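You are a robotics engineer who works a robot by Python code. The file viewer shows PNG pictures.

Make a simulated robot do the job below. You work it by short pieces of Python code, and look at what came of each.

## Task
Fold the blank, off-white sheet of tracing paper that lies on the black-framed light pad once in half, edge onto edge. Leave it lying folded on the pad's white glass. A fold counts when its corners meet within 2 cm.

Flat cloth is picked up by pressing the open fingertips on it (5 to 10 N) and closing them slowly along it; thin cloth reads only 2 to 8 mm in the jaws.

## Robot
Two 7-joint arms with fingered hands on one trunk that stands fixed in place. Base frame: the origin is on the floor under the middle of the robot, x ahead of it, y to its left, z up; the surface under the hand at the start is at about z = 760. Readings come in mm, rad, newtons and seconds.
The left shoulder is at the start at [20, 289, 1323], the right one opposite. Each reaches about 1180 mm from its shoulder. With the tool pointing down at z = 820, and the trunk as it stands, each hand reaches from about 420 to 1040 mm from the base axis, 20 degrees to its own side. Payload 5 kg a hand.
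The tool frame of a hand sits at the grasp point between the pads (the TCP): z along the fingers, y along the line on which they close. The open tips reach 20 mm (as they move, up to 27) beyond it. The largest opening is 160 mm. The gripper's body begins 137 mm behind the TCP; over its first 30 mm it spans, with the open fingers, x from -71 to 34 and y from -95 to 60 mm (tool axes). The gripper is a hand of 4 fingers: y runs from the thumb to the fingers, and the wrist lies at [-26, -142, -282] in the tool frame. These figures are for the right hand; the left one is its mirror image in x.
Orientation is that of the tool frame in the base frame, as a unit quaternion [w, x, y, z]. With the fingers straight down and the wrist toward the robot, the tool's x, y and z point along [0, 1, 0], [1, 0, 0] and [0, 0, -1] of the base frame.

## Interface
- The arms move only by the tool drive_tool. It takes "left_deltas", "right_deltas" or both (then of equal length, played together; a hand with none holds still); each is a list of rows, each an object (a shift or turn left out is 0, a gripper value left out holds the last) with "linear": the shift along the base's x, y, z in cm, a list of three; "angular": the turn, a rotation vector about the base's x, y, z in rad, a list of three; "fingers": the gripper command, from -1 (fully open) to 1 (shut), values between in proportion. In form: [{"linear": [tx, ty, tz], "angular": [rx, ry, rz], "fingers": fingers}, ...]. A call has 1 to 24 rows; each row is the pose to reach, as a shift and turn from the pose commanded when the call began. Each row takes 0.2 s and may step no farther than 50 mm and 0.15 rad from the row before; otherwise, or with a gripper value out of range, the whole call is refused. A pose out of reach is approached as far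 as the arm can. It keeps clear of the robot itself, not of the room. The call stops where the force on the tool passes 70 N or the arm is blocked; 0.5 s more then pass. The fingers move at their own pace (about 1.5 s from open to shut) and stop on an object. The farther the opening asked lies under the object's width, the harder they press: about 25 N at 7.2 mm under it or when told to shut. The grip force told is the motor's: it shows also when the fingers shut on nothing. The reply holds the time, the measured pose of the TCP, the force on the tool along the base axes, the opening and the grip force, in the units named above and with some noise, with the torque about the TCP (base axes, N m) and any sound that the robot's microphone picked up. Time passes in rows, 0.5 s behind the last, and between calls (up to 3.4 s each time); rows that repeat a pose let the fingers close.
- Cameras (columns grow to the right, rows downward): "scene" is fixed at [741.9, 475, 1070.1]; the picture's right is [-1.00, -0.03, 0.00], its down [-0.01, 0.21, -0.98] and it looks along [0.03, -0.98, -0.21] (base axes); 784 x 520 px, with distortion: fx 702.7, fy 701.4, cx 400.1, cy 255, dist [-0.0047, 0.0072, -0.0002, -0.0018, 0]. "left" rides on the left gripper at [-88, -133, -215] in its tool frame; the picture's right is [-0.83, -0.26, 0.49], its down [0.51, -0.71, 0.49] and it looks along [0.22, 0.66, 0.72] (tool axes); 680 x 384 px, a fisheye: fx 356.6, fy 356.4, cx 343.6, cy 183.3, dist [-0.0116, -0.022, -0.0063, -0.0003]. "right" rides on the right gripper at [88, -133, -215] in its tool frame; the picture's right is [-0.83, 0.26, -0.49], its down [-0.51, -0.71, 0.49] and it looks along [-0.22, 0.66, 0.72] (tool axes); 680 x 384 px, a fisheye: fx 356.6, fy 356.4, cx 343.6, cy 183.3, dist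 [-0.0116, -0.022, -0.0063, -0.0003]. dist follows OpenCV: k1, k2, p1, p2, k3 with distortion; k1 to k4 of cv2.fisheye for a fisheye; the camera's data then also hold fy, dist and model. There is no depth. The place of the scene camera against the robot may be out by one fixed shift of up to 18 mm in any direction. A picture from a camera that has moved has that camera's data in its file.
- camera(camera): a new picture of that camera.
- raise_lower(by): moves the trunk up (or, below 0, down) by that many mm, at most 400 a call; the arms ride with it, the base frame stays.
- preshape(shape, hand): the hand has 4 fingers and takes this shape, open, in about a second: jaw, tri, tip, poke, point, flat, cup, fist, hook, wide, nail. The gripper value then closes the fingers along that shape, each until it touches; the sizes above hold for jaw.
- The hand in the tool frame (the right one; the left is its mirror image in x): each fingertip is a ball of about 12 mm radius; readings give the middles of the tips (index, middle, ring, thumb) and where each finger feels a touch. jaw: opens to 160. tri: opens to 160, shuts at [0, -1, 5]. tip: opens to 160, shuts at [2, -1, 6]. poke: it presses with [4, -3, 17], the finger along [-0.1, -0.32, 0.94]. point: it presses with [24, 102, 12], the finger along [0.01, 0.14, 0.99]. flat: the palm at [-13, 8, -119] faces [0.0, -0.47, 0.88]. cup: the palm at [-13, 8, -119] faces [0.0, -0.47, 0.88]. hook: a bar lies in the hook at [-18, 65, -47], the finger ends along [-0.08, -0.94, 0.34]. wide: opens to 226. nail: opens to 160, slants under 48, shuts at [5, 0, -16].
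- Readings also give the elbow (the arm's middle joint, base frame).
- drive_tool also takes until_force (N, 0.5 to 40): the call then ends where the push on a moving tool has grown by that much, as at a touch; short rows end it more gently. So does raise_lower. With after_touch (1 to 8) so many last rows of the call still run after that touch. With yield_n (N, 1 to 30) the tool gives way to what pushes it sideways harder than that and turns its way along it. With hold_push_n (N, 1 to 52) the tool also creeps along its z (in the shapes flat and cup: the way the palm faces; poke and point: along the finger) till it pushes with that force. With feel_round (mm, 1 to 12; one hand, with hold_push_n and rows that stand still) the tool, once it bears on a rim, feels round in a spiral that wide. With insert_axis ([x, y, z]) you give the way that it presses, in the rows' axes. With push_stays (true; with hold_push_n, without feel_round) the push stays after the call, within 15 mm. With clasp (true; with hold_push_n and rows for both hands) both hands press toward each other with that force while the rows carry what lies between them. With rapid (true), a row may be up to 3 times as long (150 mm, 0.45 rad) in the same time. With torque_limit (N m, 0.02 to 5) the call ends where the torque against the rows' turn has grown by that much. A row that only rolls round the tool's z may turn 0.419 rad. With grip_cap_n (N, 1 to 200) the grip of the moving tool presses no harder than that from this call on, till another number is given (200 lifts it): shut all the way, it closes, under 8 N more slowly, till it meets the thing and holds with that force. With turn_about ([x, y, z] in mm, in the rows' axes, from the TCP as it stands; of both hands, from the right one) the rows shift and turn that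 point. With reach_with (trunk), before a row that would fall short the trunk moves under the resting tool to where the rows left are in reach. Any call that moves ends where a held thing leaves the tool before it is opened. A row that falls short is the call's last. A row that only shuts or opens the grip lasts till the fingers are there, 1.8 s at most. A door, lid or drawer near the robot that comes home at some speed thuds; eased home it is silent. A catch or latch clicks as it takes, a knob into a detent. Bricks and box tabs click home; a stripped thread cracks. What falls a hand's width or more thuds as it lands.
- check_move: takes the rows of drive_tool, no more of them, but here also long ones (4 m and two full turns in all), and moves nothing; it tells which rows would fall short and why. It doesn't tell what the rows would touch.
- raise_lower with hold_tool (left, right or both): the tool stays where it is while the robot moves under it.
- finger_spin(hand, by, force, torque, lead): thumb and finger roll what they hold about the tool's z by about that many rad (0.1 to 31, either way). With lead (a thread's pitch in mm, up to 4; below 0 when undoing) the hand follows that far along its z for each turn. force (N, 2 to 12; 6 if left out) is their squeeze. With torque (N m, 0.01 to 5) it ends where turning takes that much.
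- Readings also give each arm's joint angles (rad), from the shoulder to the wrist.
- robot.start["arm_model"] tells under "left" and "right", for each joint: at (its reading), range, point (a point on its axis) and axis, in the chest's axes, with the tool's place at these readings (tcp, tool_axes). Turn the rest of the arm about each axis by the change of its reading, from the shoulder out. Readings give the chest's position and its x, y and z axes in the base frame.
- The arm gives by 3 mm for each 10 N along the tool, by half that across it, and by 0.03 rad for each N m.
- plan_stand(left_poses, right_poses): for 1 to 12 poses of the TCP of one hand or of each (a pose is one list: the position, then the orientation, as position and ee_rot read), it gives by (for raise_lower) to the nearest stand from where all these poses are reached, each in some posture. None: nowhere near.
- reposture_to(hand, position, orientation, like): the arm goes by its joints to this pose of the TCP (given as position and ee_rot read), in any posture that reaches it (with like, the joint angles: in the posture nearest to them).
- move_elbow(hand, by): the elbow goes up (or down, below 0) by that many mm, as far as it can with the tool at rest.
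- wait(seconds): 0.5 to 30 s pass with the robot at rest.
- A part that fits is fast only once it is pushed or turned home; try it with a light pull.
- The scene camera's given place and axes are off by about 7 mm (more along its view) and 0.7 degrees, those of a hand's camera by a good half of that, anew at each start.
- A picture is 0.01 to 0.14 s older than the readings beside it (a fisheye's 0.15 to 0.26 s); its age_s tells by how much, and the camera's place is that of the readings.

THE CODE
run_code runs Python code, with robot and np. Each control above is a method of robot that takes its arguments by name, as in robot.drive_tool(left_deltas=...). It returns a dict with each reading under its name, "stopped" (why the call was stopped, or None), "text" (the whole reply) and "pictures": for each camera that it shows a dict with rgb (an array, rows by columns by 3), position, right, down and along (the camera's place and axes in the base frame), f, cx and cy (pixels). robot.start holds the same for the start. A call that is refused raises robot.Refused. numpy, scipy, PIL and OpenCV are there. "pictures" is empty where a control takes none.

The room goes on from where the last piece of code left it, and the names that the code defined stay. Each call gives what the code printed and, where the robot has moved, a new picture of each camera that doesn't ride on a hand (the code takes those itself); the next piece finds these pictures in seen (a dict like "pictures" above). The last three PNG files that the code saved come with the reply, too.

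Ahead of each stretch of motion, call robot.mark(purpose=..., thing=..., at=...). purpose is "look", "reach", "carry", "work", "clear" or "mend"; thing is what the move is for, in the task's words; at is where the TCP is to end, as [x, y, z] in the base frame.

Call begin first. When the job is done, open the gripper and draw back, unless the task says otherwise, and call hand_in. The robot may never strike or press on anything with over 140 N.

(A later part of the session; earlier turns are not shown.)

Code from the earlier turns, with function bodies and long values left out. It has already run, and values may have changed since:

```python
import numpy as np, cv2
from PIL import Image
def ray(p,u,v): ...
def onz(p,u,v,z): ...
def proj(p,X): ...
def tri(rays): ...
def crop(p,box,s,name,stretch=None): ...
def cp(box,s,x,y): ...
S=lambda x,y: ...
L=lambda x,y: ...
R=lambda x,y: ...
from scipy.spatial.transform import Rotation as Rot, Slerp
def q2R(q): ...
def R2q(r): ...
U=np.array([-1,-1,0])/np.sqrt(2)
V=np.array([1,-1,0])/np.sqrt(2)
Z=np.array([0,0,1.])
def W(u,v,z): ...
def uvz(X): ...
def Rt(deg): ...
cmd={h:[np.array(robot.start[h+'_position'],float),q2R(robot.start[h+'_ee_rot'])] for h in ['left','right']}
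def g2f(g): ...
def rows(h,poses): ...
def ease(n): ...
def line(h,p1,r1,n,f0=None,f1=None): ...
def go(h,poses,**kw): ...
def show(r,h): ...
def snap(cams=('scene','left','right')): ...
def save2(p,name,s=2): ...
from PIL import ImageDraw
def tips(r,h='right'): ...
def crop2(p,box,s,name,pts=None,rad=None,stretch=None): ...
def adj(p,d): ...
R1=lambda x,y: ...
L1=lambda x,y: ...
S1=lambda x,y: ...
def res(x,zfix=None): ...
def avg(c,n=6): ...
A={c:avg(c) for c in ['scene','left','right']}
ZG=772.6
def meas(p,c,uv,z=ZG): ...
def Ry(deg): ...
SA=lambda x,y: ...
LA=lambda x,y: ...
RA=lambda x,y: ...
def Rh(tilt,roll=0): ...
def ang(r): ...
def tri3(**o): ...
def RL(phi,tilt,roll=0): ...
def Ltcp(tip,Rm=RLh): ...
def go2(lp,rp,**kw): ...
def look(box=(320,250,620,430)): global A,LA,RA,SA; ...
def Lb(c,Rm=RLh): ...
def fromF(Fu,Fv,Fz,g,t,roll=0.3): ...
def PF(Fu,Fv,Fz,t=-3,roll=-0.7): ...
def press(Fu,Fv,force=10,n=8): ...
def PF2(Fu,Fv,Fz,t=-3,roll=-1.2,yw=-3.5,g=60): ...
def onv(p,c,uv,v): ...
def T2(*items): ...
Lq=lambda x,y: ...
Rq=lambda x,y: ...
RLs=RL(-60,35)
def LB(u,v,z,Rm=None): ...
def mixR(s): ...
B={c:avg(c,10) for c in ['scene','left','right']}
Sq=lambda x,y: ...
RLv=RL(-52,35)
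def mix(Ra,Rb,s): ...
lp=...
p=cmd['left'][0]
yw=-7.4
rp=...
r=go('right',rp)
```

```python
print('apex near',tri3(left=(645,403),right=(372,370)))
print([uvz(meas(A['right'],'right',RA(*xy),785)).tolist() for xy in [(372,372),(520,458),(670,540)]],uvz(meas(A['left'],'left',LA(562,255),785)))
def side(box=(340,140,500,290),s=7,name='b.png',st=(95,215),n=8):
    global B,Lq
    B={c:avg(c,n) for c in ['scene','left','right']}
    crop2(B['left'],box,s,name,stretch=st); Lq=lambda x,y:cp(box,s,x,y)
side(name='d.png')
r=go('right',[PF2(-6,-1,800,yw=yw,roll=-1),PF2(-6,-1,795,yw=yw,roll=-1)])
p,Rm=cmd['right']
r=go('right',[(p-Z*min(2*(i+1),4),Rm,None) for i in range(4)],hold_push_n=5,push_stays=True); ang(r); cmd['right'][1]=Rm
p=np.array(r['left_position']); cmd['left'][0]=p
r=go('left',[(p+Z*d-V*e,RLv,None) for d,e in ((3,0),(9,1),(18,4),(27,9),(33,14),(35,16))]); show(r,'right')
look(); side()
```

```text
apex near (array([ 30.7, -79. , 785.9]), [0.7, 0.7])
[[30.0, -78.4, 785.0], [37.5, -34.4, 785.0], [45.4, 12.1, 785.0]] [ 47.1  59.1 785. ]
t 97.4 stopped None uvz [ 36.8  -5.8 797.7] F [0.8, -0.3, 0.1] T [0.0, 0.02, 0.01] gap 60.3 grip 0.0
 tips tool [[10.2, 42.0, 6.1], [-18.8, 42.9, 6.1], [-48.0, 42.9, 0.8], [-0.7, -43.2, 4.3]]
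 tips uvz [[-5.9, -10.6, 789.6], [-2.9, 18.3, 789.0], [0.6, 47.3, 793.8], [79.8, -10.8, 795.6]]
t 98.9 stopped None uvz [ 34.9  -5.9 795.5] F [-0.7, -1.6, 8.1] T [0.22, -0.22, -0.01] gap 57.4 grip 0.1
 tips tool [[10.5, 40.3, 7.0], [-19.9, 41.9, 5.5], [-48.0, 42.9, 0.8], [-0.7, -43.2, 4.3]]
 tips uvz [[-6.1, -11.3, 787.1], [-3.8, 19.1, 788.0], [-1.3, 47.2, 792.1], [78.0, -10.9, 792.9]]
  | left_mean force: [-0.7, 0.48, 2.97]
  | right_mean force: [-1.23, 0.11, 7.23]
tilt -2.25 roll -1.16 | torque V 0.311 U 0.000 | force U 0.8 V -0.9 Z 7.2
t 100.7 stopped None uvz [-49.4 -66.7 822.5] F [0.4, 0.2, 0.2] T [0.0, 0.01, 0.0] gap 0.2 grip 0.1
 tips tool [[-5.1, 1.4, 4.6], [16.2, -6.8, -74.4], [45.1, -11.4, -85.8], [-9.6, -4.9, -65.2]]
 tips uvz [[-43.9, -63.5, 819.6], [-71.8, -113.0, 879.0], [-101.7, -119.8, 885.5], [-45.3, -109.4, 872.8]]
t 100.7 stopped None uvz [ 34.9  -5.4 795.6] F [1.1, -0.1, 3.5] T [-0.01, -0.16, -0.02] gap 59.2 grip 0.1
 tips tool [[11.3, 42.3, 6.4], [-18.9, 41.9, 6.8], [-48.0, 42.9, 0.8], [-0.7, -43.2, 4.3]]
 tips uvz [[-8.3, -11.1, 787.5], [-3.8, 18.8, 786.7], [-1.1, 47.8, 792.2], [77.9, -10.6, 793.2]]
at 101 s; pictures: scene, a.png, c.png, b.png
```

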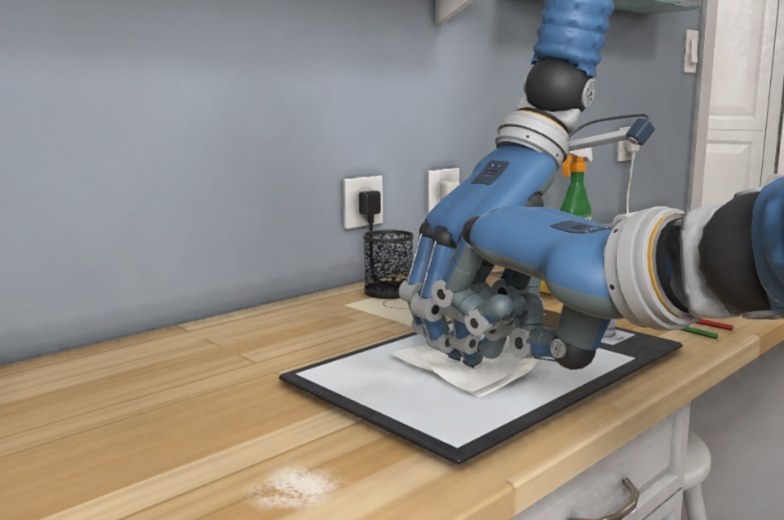

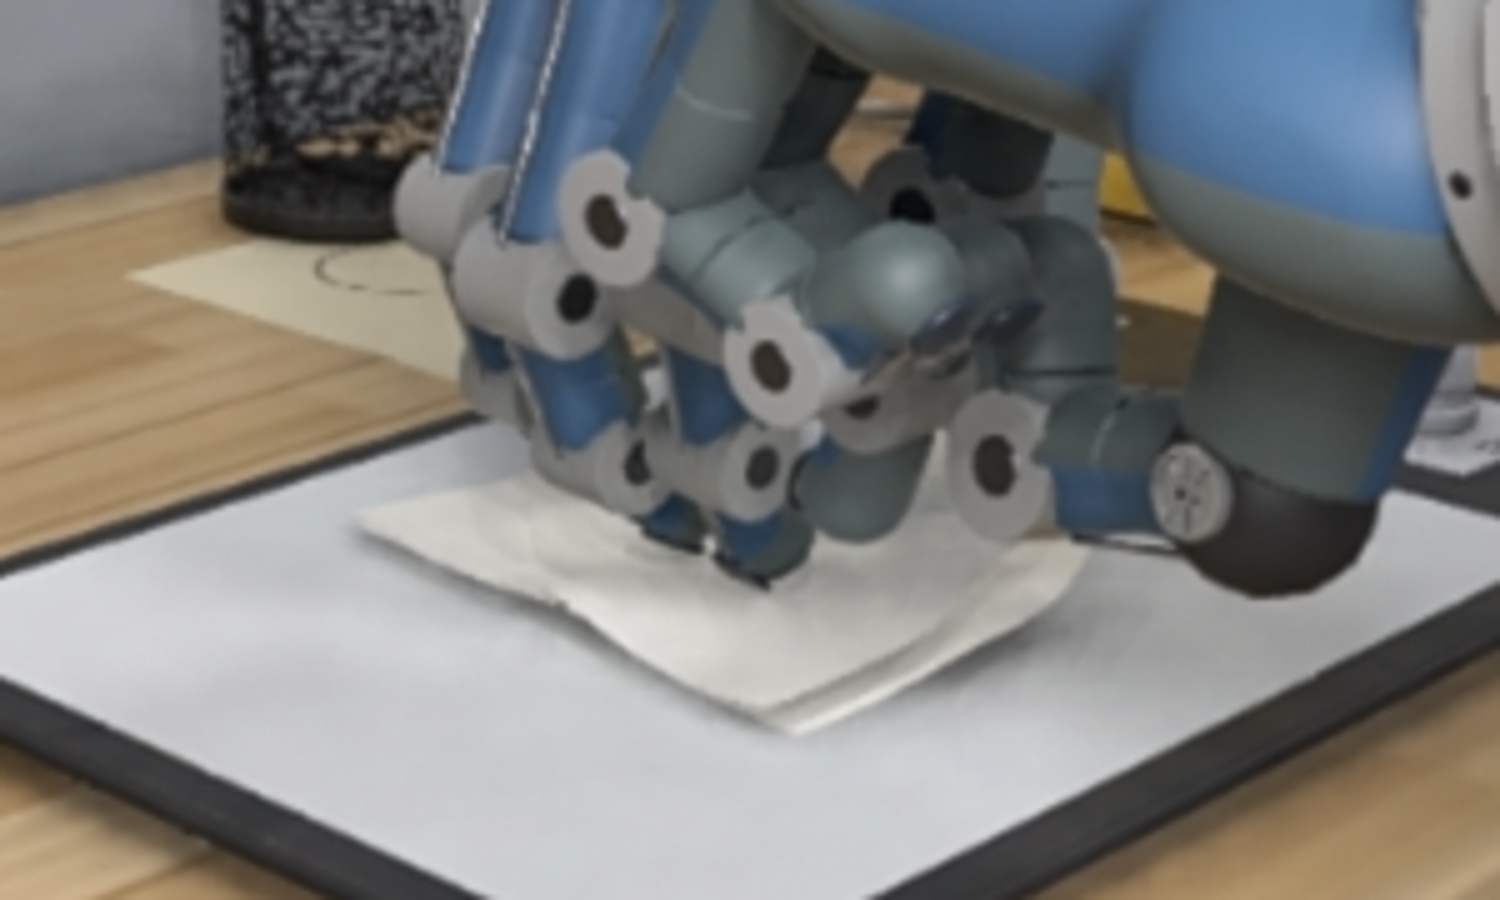

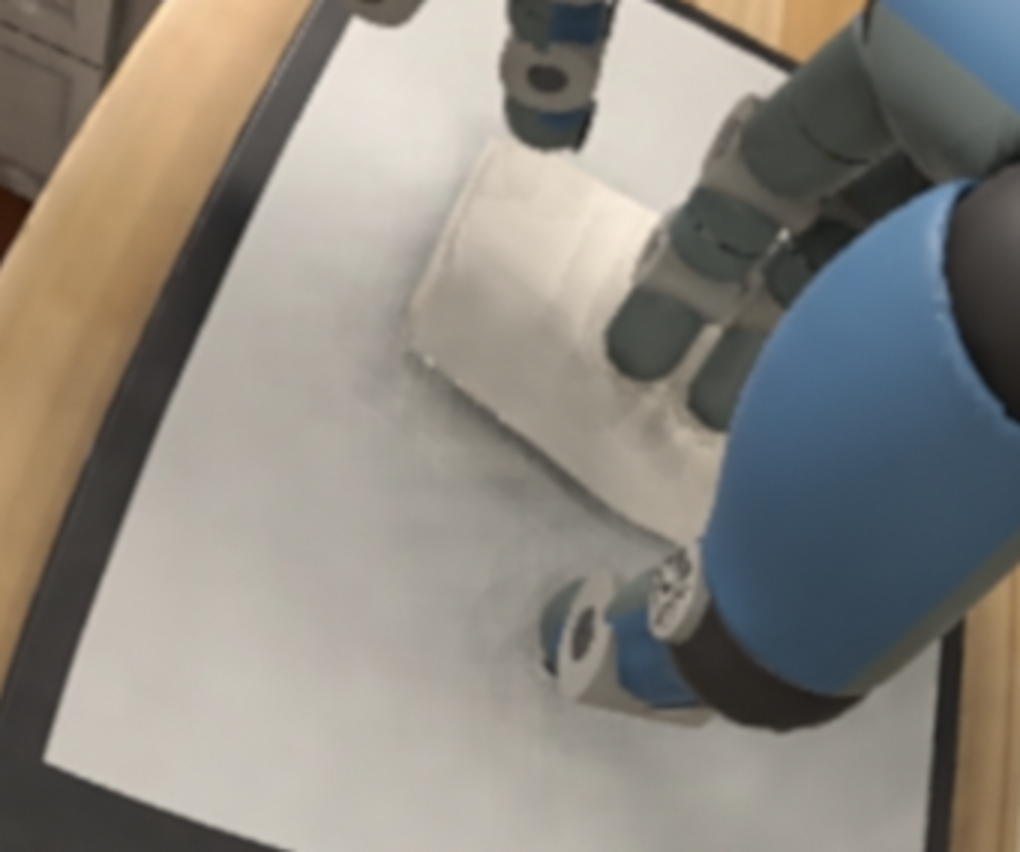

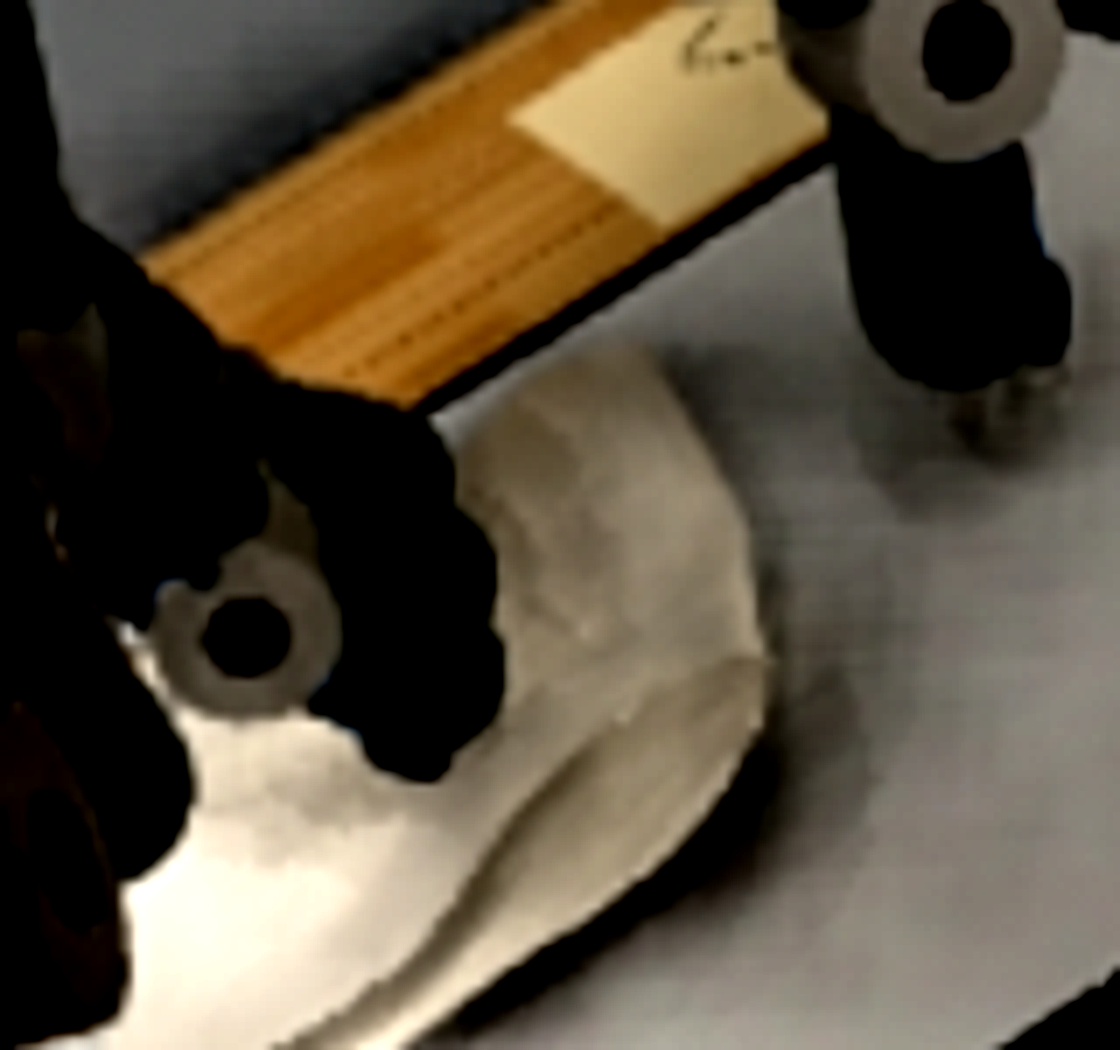

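```python
Us=Rot.from_rotvec(Z*np.radians(yw)).apply(U); Vs=Rot.from_rotvec(Z*np.radians(yw)).apply(V)
p=cmd['right'][0]; Rm=cmd['right'][1]
robot.mark(purpose='work',thing='sheet of tracing paper',at=[float(x) for x in p+Us*12])
r=go('right',[(p+Us*d,Rm,None) for d in (2,5,8,11,12)],hold_push_n=5); ang(r); cmd['right'][1]=Rm
look(); side(box=(340,160,500,320))
```

```text
t 102.4 stopped None uvz [ 47.   -7.4 794. ] F [1.0, -0.5, 5.2] T [0.18, -0.15, -0.01] gap 59.3 grip 0.1
 tips tool [[11.3, 42.2, 5.5], [-19.9, 40.7, 6.2], [-48.0, 42.9, 0.8], [-0.7, -43.2, 4.3]]
 tips uvz [[3.9, -13.2, 787.0], [9.4, 17.5, 786.0], [10.7, 45.8, 790.9], [90.0, -12.3, 791.4]]
  | right_touch: [[17.2, 44.2, 21.3], -, -, -]
tilt -2.16 roll -0.95 | torque V 0.233 U -0.021 | force U -0.4 V 1.1 Z 5.2
at 103 s; pictures: scene, a.png, c.png, b.png
```

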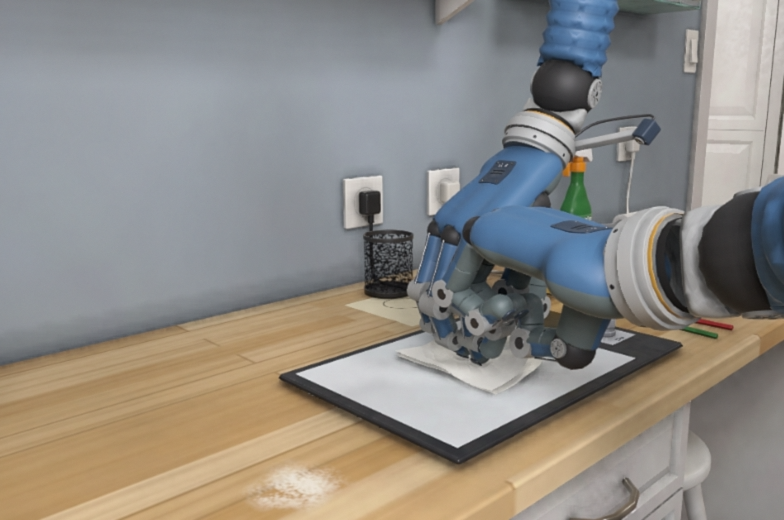

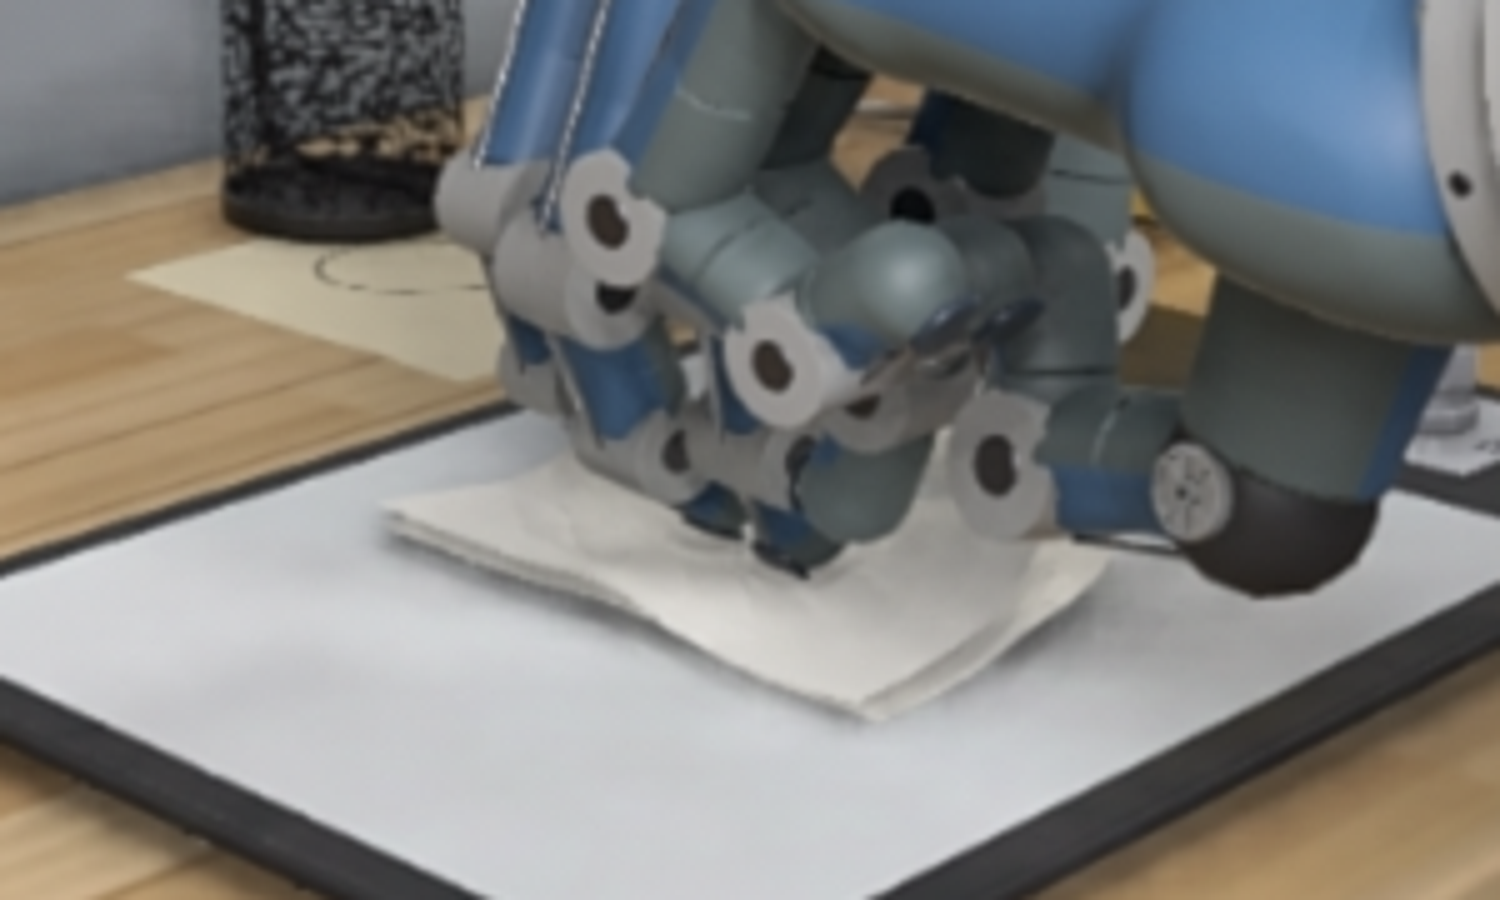

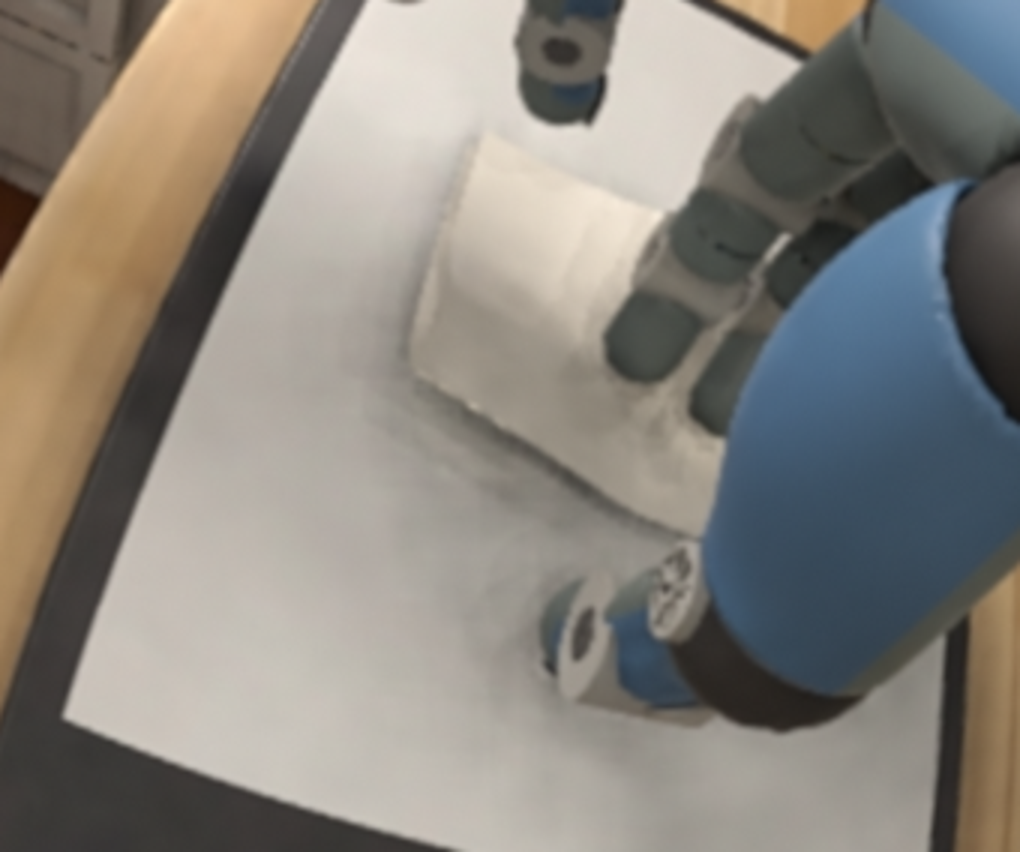

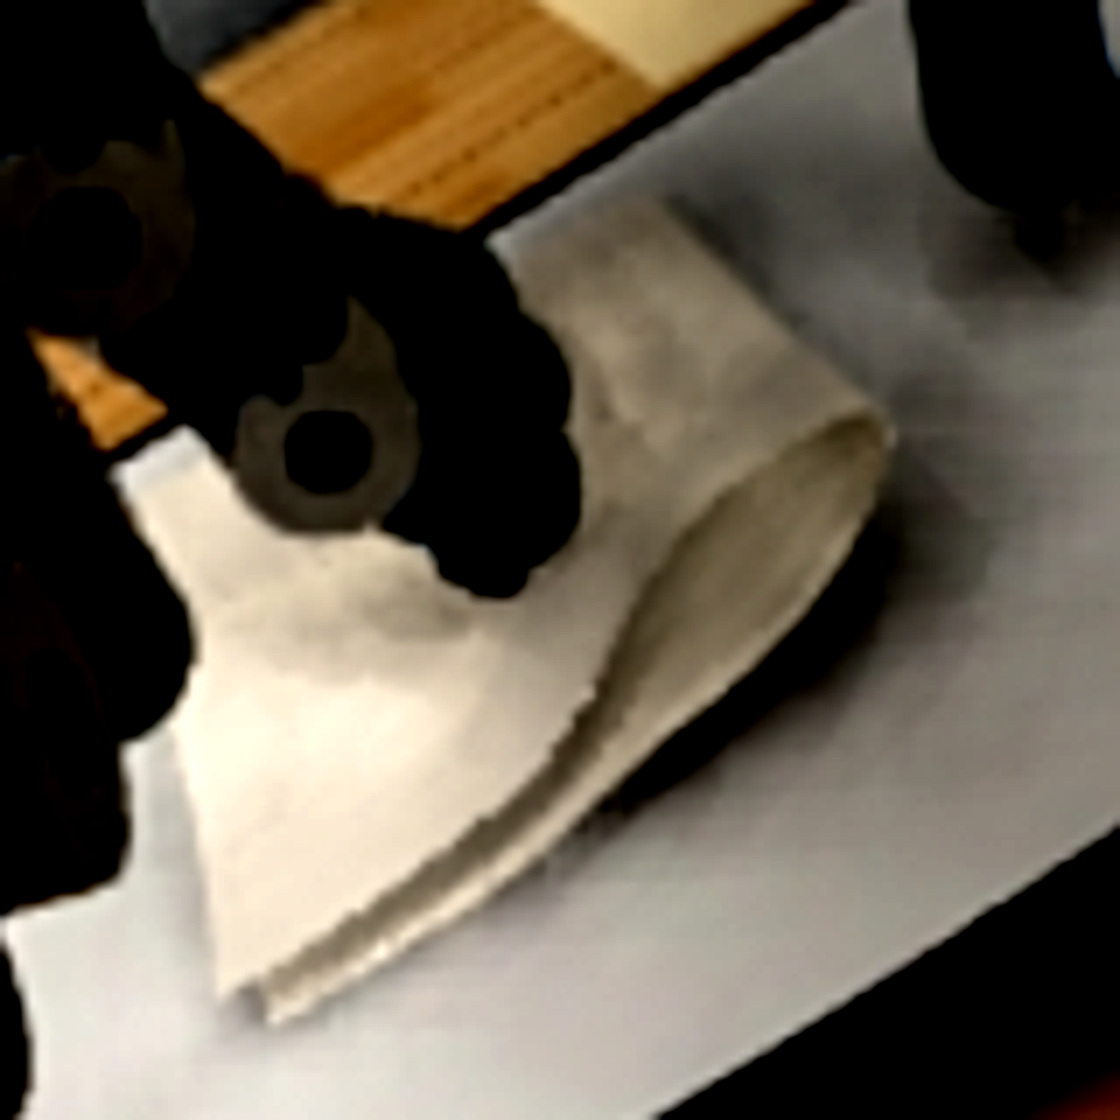

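```python
look()
print(cmd['right'][0], uvz(cmd['right'][0]), uvz(cmd['left'][0]))
```

```text
[ 652.1 -305.   794. ] [ 47.   -7.4 794. ] [-49.4 -68.6 822. ]
at 103 s; pictures: a.png, b.png, c.png
```

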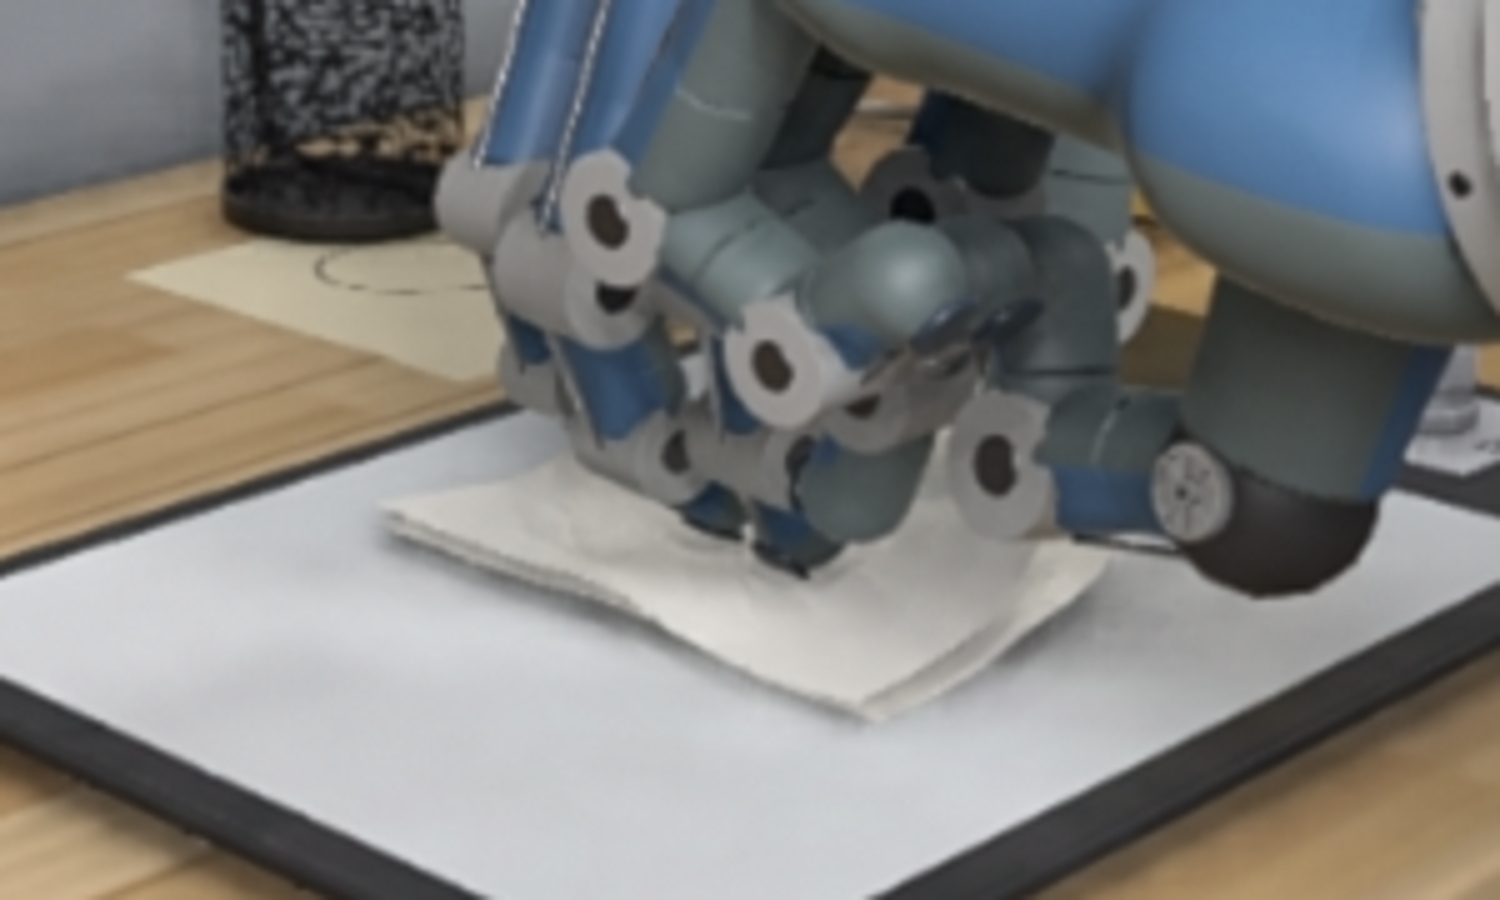

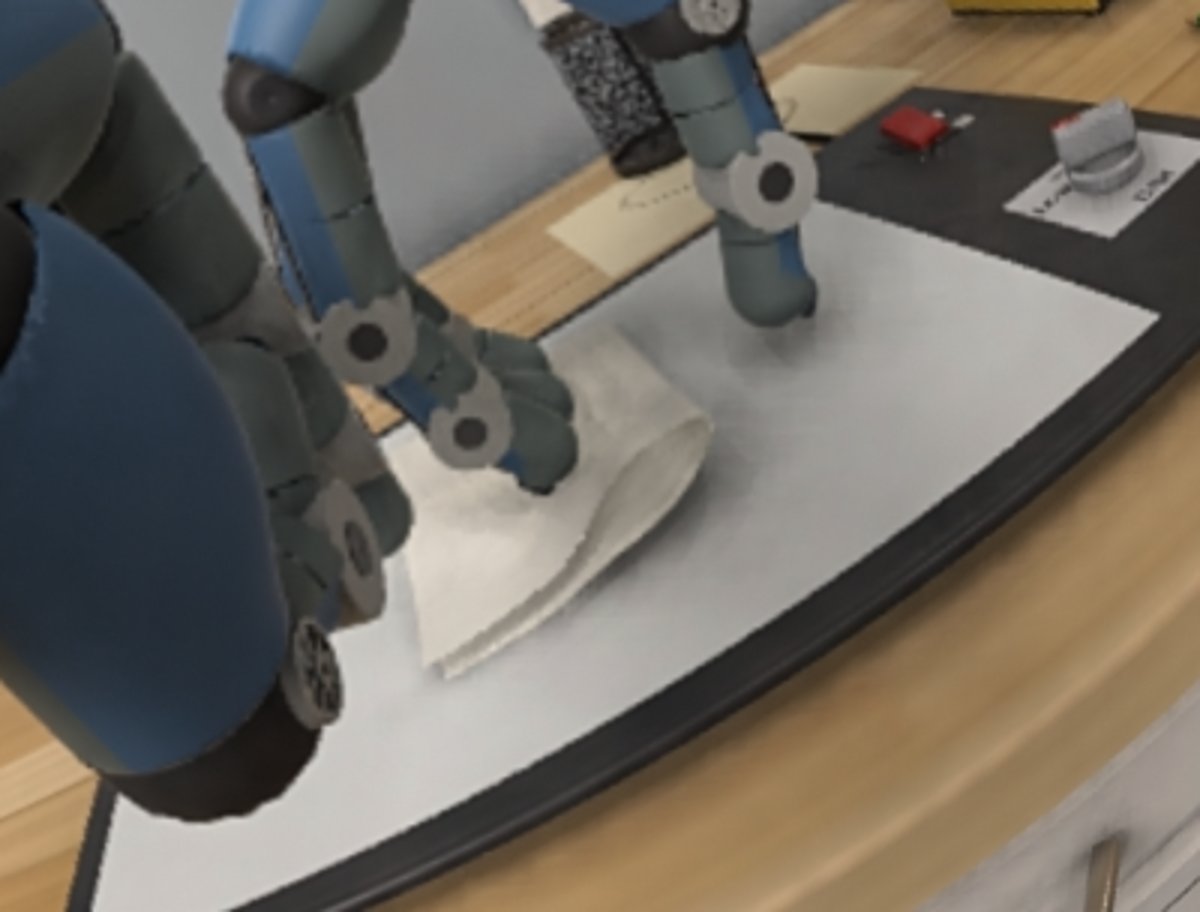

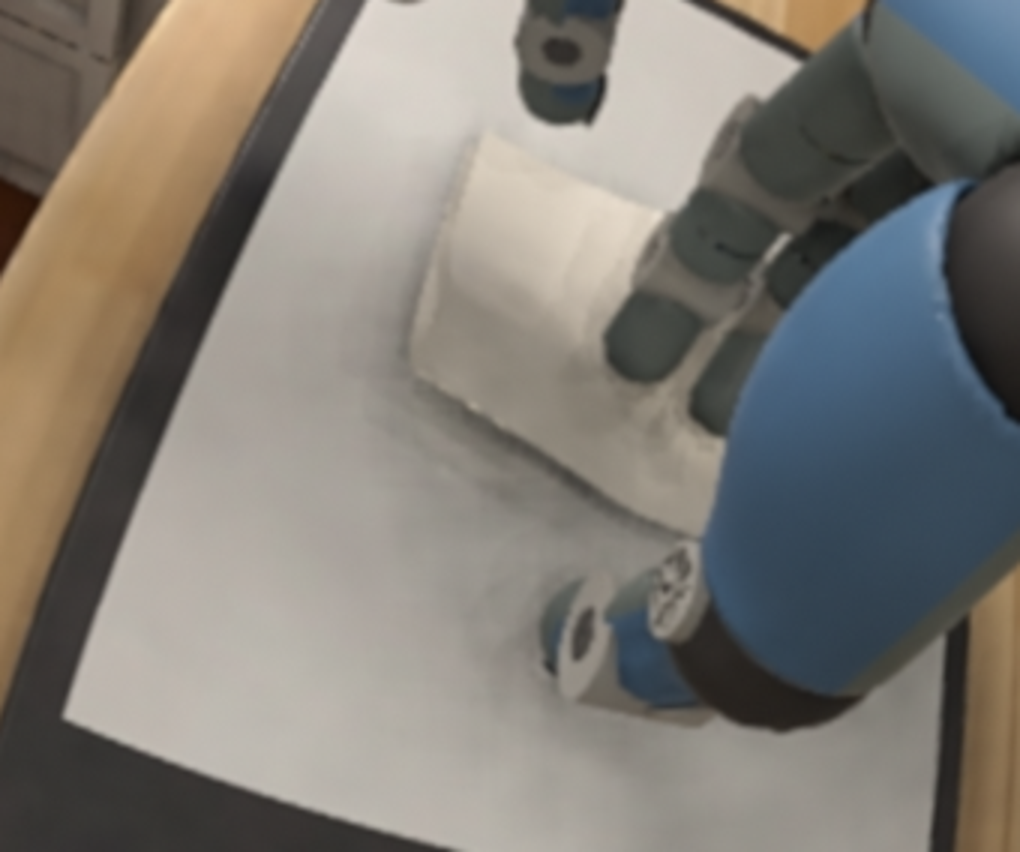

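```python
side(box=(350,170,490,320),s=8,n=16)
crop2(B['right'],(250,130,390,300),7,'c.png',stretch=(110,225))
crop2(B['scene'],(385,325,555,405),9,'a.png',stretch=(130,235))
```

```text
at 103 s; pictures: b.png, c.png, a.png
```

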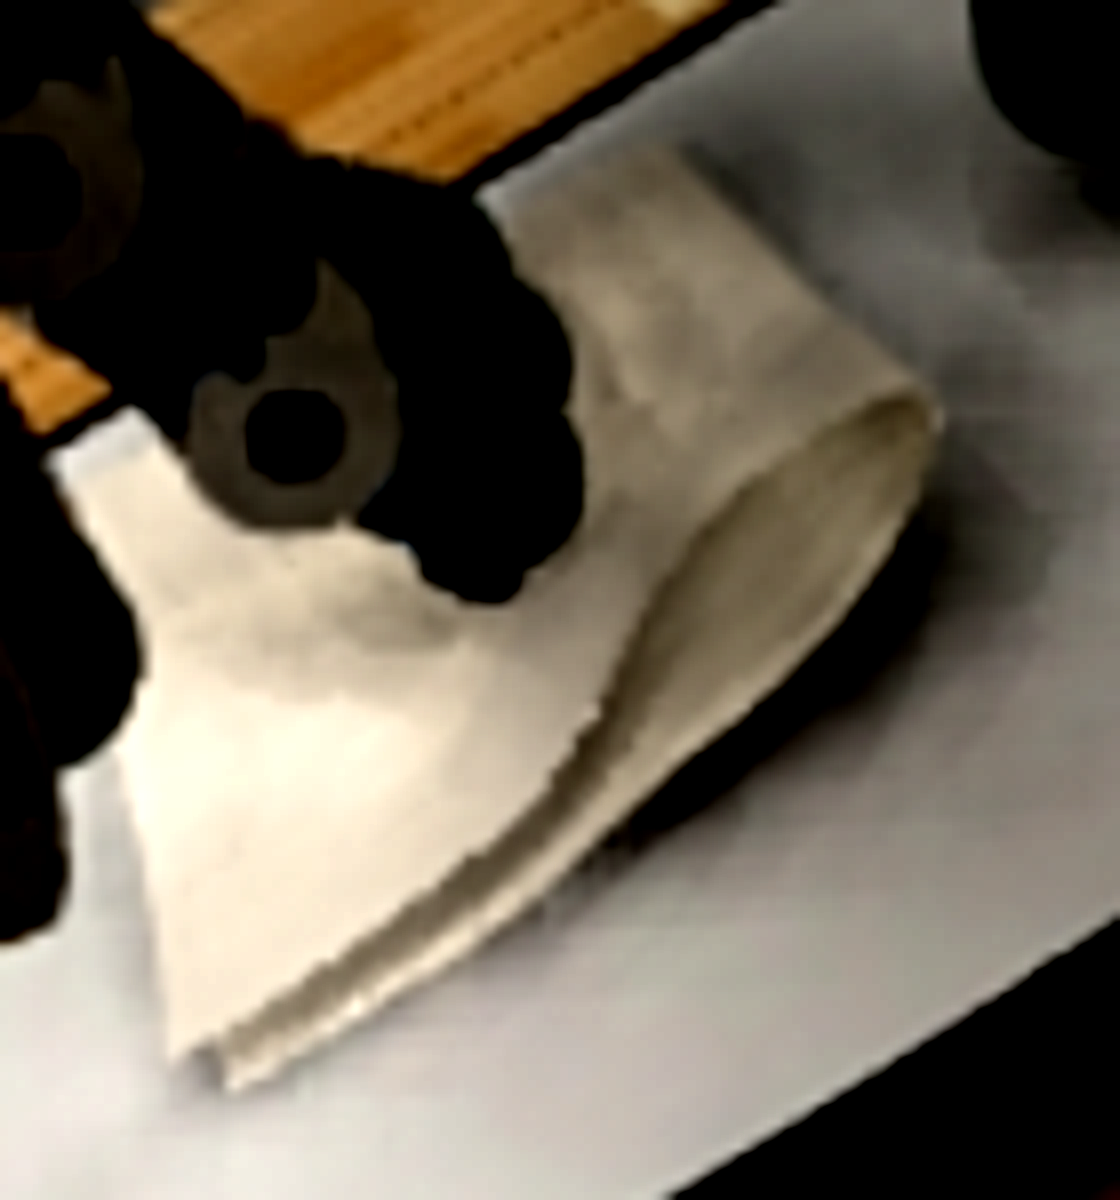

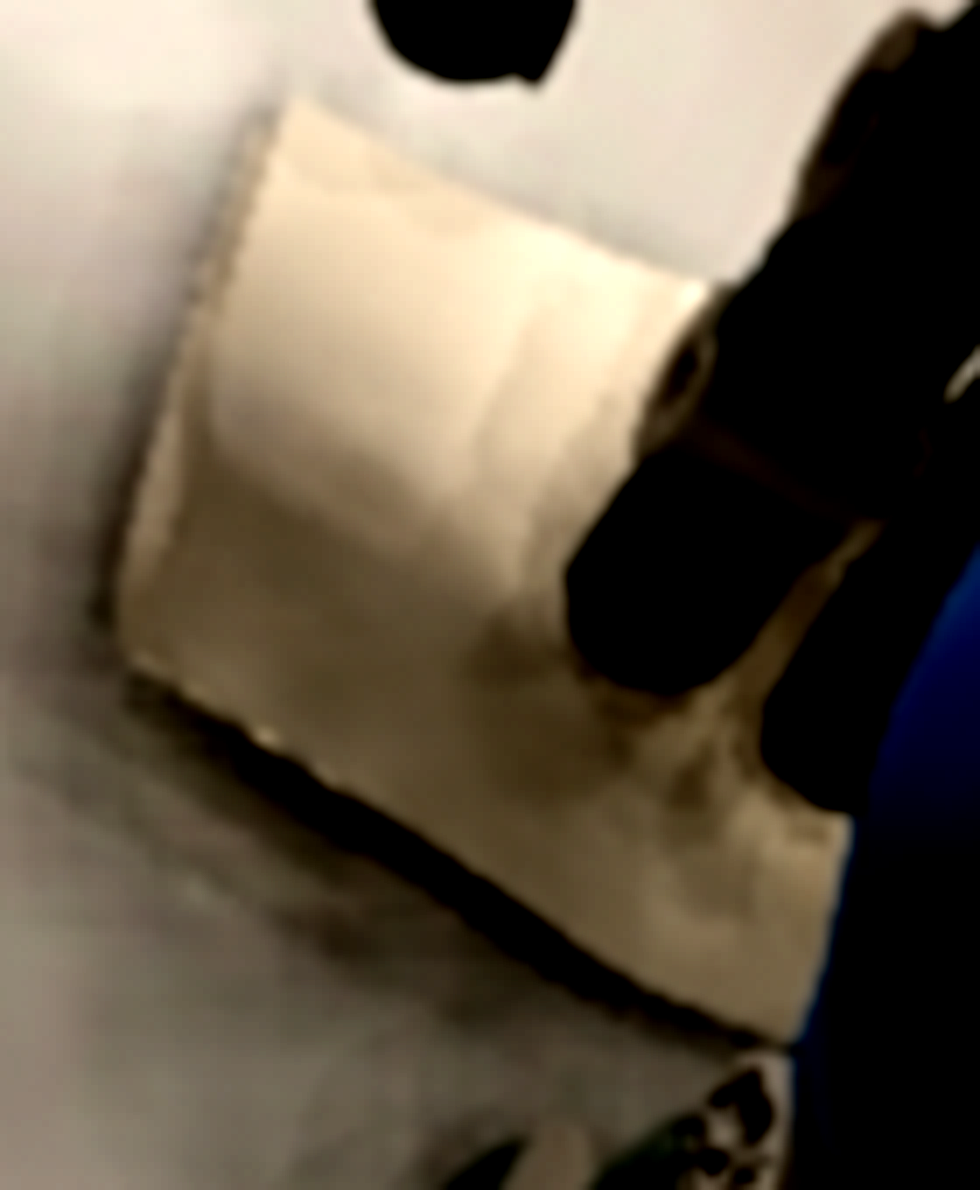

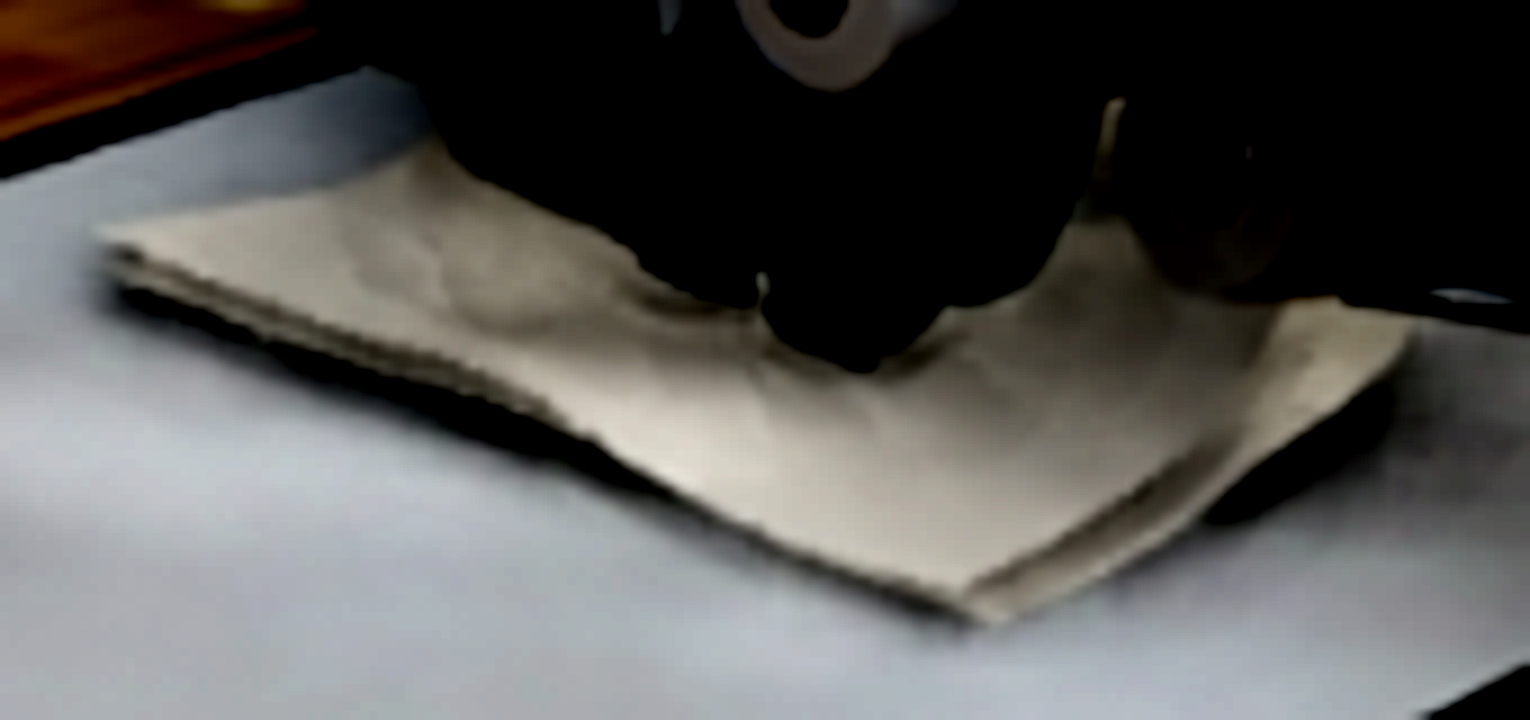

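```python
top=[(175,1060),(280,985),(380,915),(470,860),(545,780),(600,705),(640,615),(700,530),(760,472),(830,425),(880,397),(915,392),(938,420)]
bot=[(925,480),(880,560),(820,640),(740,715),(660,785),(580,855),(480,935),(360,1015),(235,1090)]
P=np.array([onv(B['left'],'left',Lq(*p),-74.5) for p in top+bot])
P2=[]
for p in top+bot:
    x=onv(B['left'],'left',Lq(*p),-74.5)
    x=onv(B['left'],'left',Lq(*p),-74.5-0.06*x[0])
    P2.append(x)
P2=np.array(P2); s=np.r_[0,np.cumsum(np.linalg.norm(np.diff(P2,axis=0),axis=1))]
for a,b in zip(P2,s): print(a-[0,0,ZG],round(b,1))
print(uvz(B['left']['position']))
```

```text
[-47.7 -71.7   5.5] 0.0
[-34.8 -72.4   7.5] 13.1
[-23.  -73.1   9. ] 25.0
[-12.9 -73.7   9.4] 35.1
[ -2.9 -74.3  13. ] 45.8
[  5.1 -74.8  17. ] 54.7
[ 12.6 -75.3  23.1] 64.4
[ 21.2 -75.8  27.4] 74.0
[ 28.5 -76.2  29.3] 81.6
[ 36.1 -76.7  29.6] 89.2
[ 41.3 -77.   29.3] 94.4
[ 44.4 -77.2  27.9] 97.8
[ 45.  -77.2  24.2] 101.6
[ 41.3 -77.   19.6] 107.5
[ 34.2 -76.6  14.9] 116.0
[ 25.7 -76.   10.9] 125.4
[ 15.7 -75.4   8.3] 135.8
[  6.  -74.9   6.1] 145.7
[ -3.9 -74.3   3.8] 155.9
[-16.1 -73.5   1.5] 168.4
[-30.2 -72.7   0. ] 182.6
[-44.7 -71.9  -0.8] 197.1
[   9.4 -309.1  919.3]
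at 103 s; pictures: none, as the robot has not moved
```

```python
from scipy.optimize import minimize
class Sheet:
    def __init__(s,N,yld,Lg=110.,t=3.):
        s.N=N; s.h=199./N; s.y=np.radians(yld); s.t=t; s.k=1/s.h; s.g=s.h/Lg**3
        s.rest=np.zeros(N-1)
        phi=np.zeros(N); phi[N//2:]=np.pi; phi[N//2]=np.pi-np.arcsin(min(1,t/s.h))
        s.q=np.r_[0.,phi]; s.cons=[]; s.balls=[]
    def pos(s,q=None):
        q=s.q if q is None else q
        d=np.stack([np.cos(q[1:]),np.sin(q[1:])],1)*s.h
        return np.vstack([[0,0],np.cumsum(d,0)])+[-99.5,q[0]*10]
    def E(s,q):
        X=s.pos(q); th=np.diff(q[1:])-s.rest; a=np.abs(th)
        e=s.k*np.where(a<s.y,.5*th**2,s.y*(a-.5*s.y)+.005*(a-s.y)**2).sum()
        m=s.k*np.where(a<s.y,th,np.sign(th)*(s.y+.01*(a-s.y)))
        G=np.zeros_like(X); K=.02
        w=np.ones(s.N+1); w[[0,-1]]=.5
        e+=s.g*(w*X[:,1]).sum(); G[:,1]+=s.g*w
        p=np.minimum(X[:,1],0); e+=.5*K*(p**2).sum(); G[:,1]+=K*p
        # self contact: nodes against far segments (signed by left normal)
        D=np.diff(X,axis=0)/s.h; Nn=np.stack([-D[:,1],D[:,0]],1)
        R=X[:,None,:]-X[None,:-1,:]; al=(R*D[None]).sum(2)/s.h; dn=(R*Nn[None]).sum(2)
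        I,J=np.meshgrid(np.arange(s.N+1),np.arange(s.N),indexing='ij')
        ok=((I>J+1)|(I<J))&(al>-.3)&(al<1.3)&(dn<s.t)&(dn>-6)&(np.abs(I-J-.5)*s.h>6)
        Di=np.vstack([D[0],(D[1:]+D[:-1])/2,D[-1]]); ok&=((Di@D.T)<-.3)
        for i,j in zip(*np.nonzero(ok)):
            pen=dn[i,j]-s.t; e+=.5*K*pen**2; f=K*pen*Nn[j]; aa=al[i,j]
            G[i]+=f; G[j]-=f*(1-aa); G[j+1]-=f*aa
        for (m_,x,z) in s.cons: # material point m_ (mm from centre line toward the top's edge)
            f_=(99.5+m_)/s.h; i=min(int(f_),s.N-1); a_=f_-i; P=X[i]*(1-a_)+X[i+1]*a_
            r=np.array([0 if x is None else P[0]-x, 0 if z is None else (P[1]-z if x is not None else max(P[1]-z,0))])
            e+=.5*K*r@r; G[i]+=K*r*(1-a_); G[i+1]+=K*r*a_
        for (cx,cz,rad) in s.balls:
            c=np.array([cx,cz]); aa=np.clip(((c-X[:-1])*D).sum(1)/s.h,0,1); P=X[:-1]+D*s.h*aa[:,None]; r=P-c; dd=np.linalg.norm(r,axis=1)
            for j in np.nonzero(dd<rad)[0]:
                pen=dd[j]-rad; e+=.5*K*pen**2; f=K*pen*r[j]/dd[j]; G[j]+=f*(1-aa[j]); G[j+1]+=f*aa[j]
        S=np.cumsum(G[::-1],0)[::-1]
        gq=(S[1:]*Nn).sum(1)*s.h; gq[1:]+=m; gq[:-1]-=m
        return e*100,np.r_[S[0,1]*10,gq]*100
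    def step(s):
        q0=s.q.copy()
        for _ in range(3):
            q1=s.q.copy()
            r=minimize(s.E,s.q,jac=True,method='L-BFGS-B',bounds=[(a-.12,a+.12) for a in s.q],options=dict(maxiter=300,ftol=1e-12,gtol=1e-6)); s.q=r.x
            if np.abs(s.q-q1).max()<.11: break
        th=np.diff(s.q[1:])-s.rest; s.rest+=np.sign(th)*np.maximum(np.abs(th)-s.y,0)
    def free(s):
        s.cons=[]; s.balls=[]
        for _ in range(8): s.step()
        X=s.pos(); return X[-1]-X[0]
    def copy(s):
        import copy; return copy.deepcopy(s)
def made(N,y,Lg=110,t=3,conc=20):
    s=Sheet(N,y,Lg,t); s.cons=[(m,None,t) for m in (10,20,50,90)]+[(-m,None,0) for m in (10,20,50,90)]
    th=np.diff(s.q[1:]); s.rest=np.sign(th)*np.maximum(np.abs(th)-s.y,0)
    for _ in range(3): s.step()
    f=(99.5+52)/s.h-1; i=int(f); s.rest[i]-=np.radians(conc)*(1-(f-i)); s.rest[i+1]-=np.radians(conc)*(f-i)
    return s
def draw(lst,name='a.png',cols=3):
    im=Image.new('RGB',(cols*480,((len(lst)+cols-1)//cols)*260),'white'); d=ImageDraw.Draw(im)
    for k,(lab,X) in enumerate(lst):
        ox=(k%cols)*480+340; oy=(k//cols)*260+240
        d.line([ox-330,oy,ox+130,oy],fill='gray'); d.line([(ox+3*x,oy-3*z) for x,z in X],fill='blue',width=2); d.text((ox-330,oy-235),lab,fill='black')
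        for x,z in X: d.ellipse([ox+3*x-2,oy-3*z-2,ox+3*x+2,oy-3*z+2],fill='red')
    im.save(name)
import time; t0=time.time(); L=[]
models=[(8,55),(10,55),(12,50),(16,42),(20,36),(24,30)]
for N,y in models:
    s=made(N,y); g=s.free(); L.append((f'N{N} y{y} free {g.round(0)} rest {np.degrees(s.rest[np.abs(s.rest)>.02]).round(0)}',s.pos()))
    for z in np.linspace(40,4,6): s.cons=[(50,None,z)]; s.step()
    L.append(('pressed at 50',s.pos()))
draw(L,cols=4); print(time.time()-t0)
```

```text
3.7061617374420166
at 103 s; pictures: a.png
```

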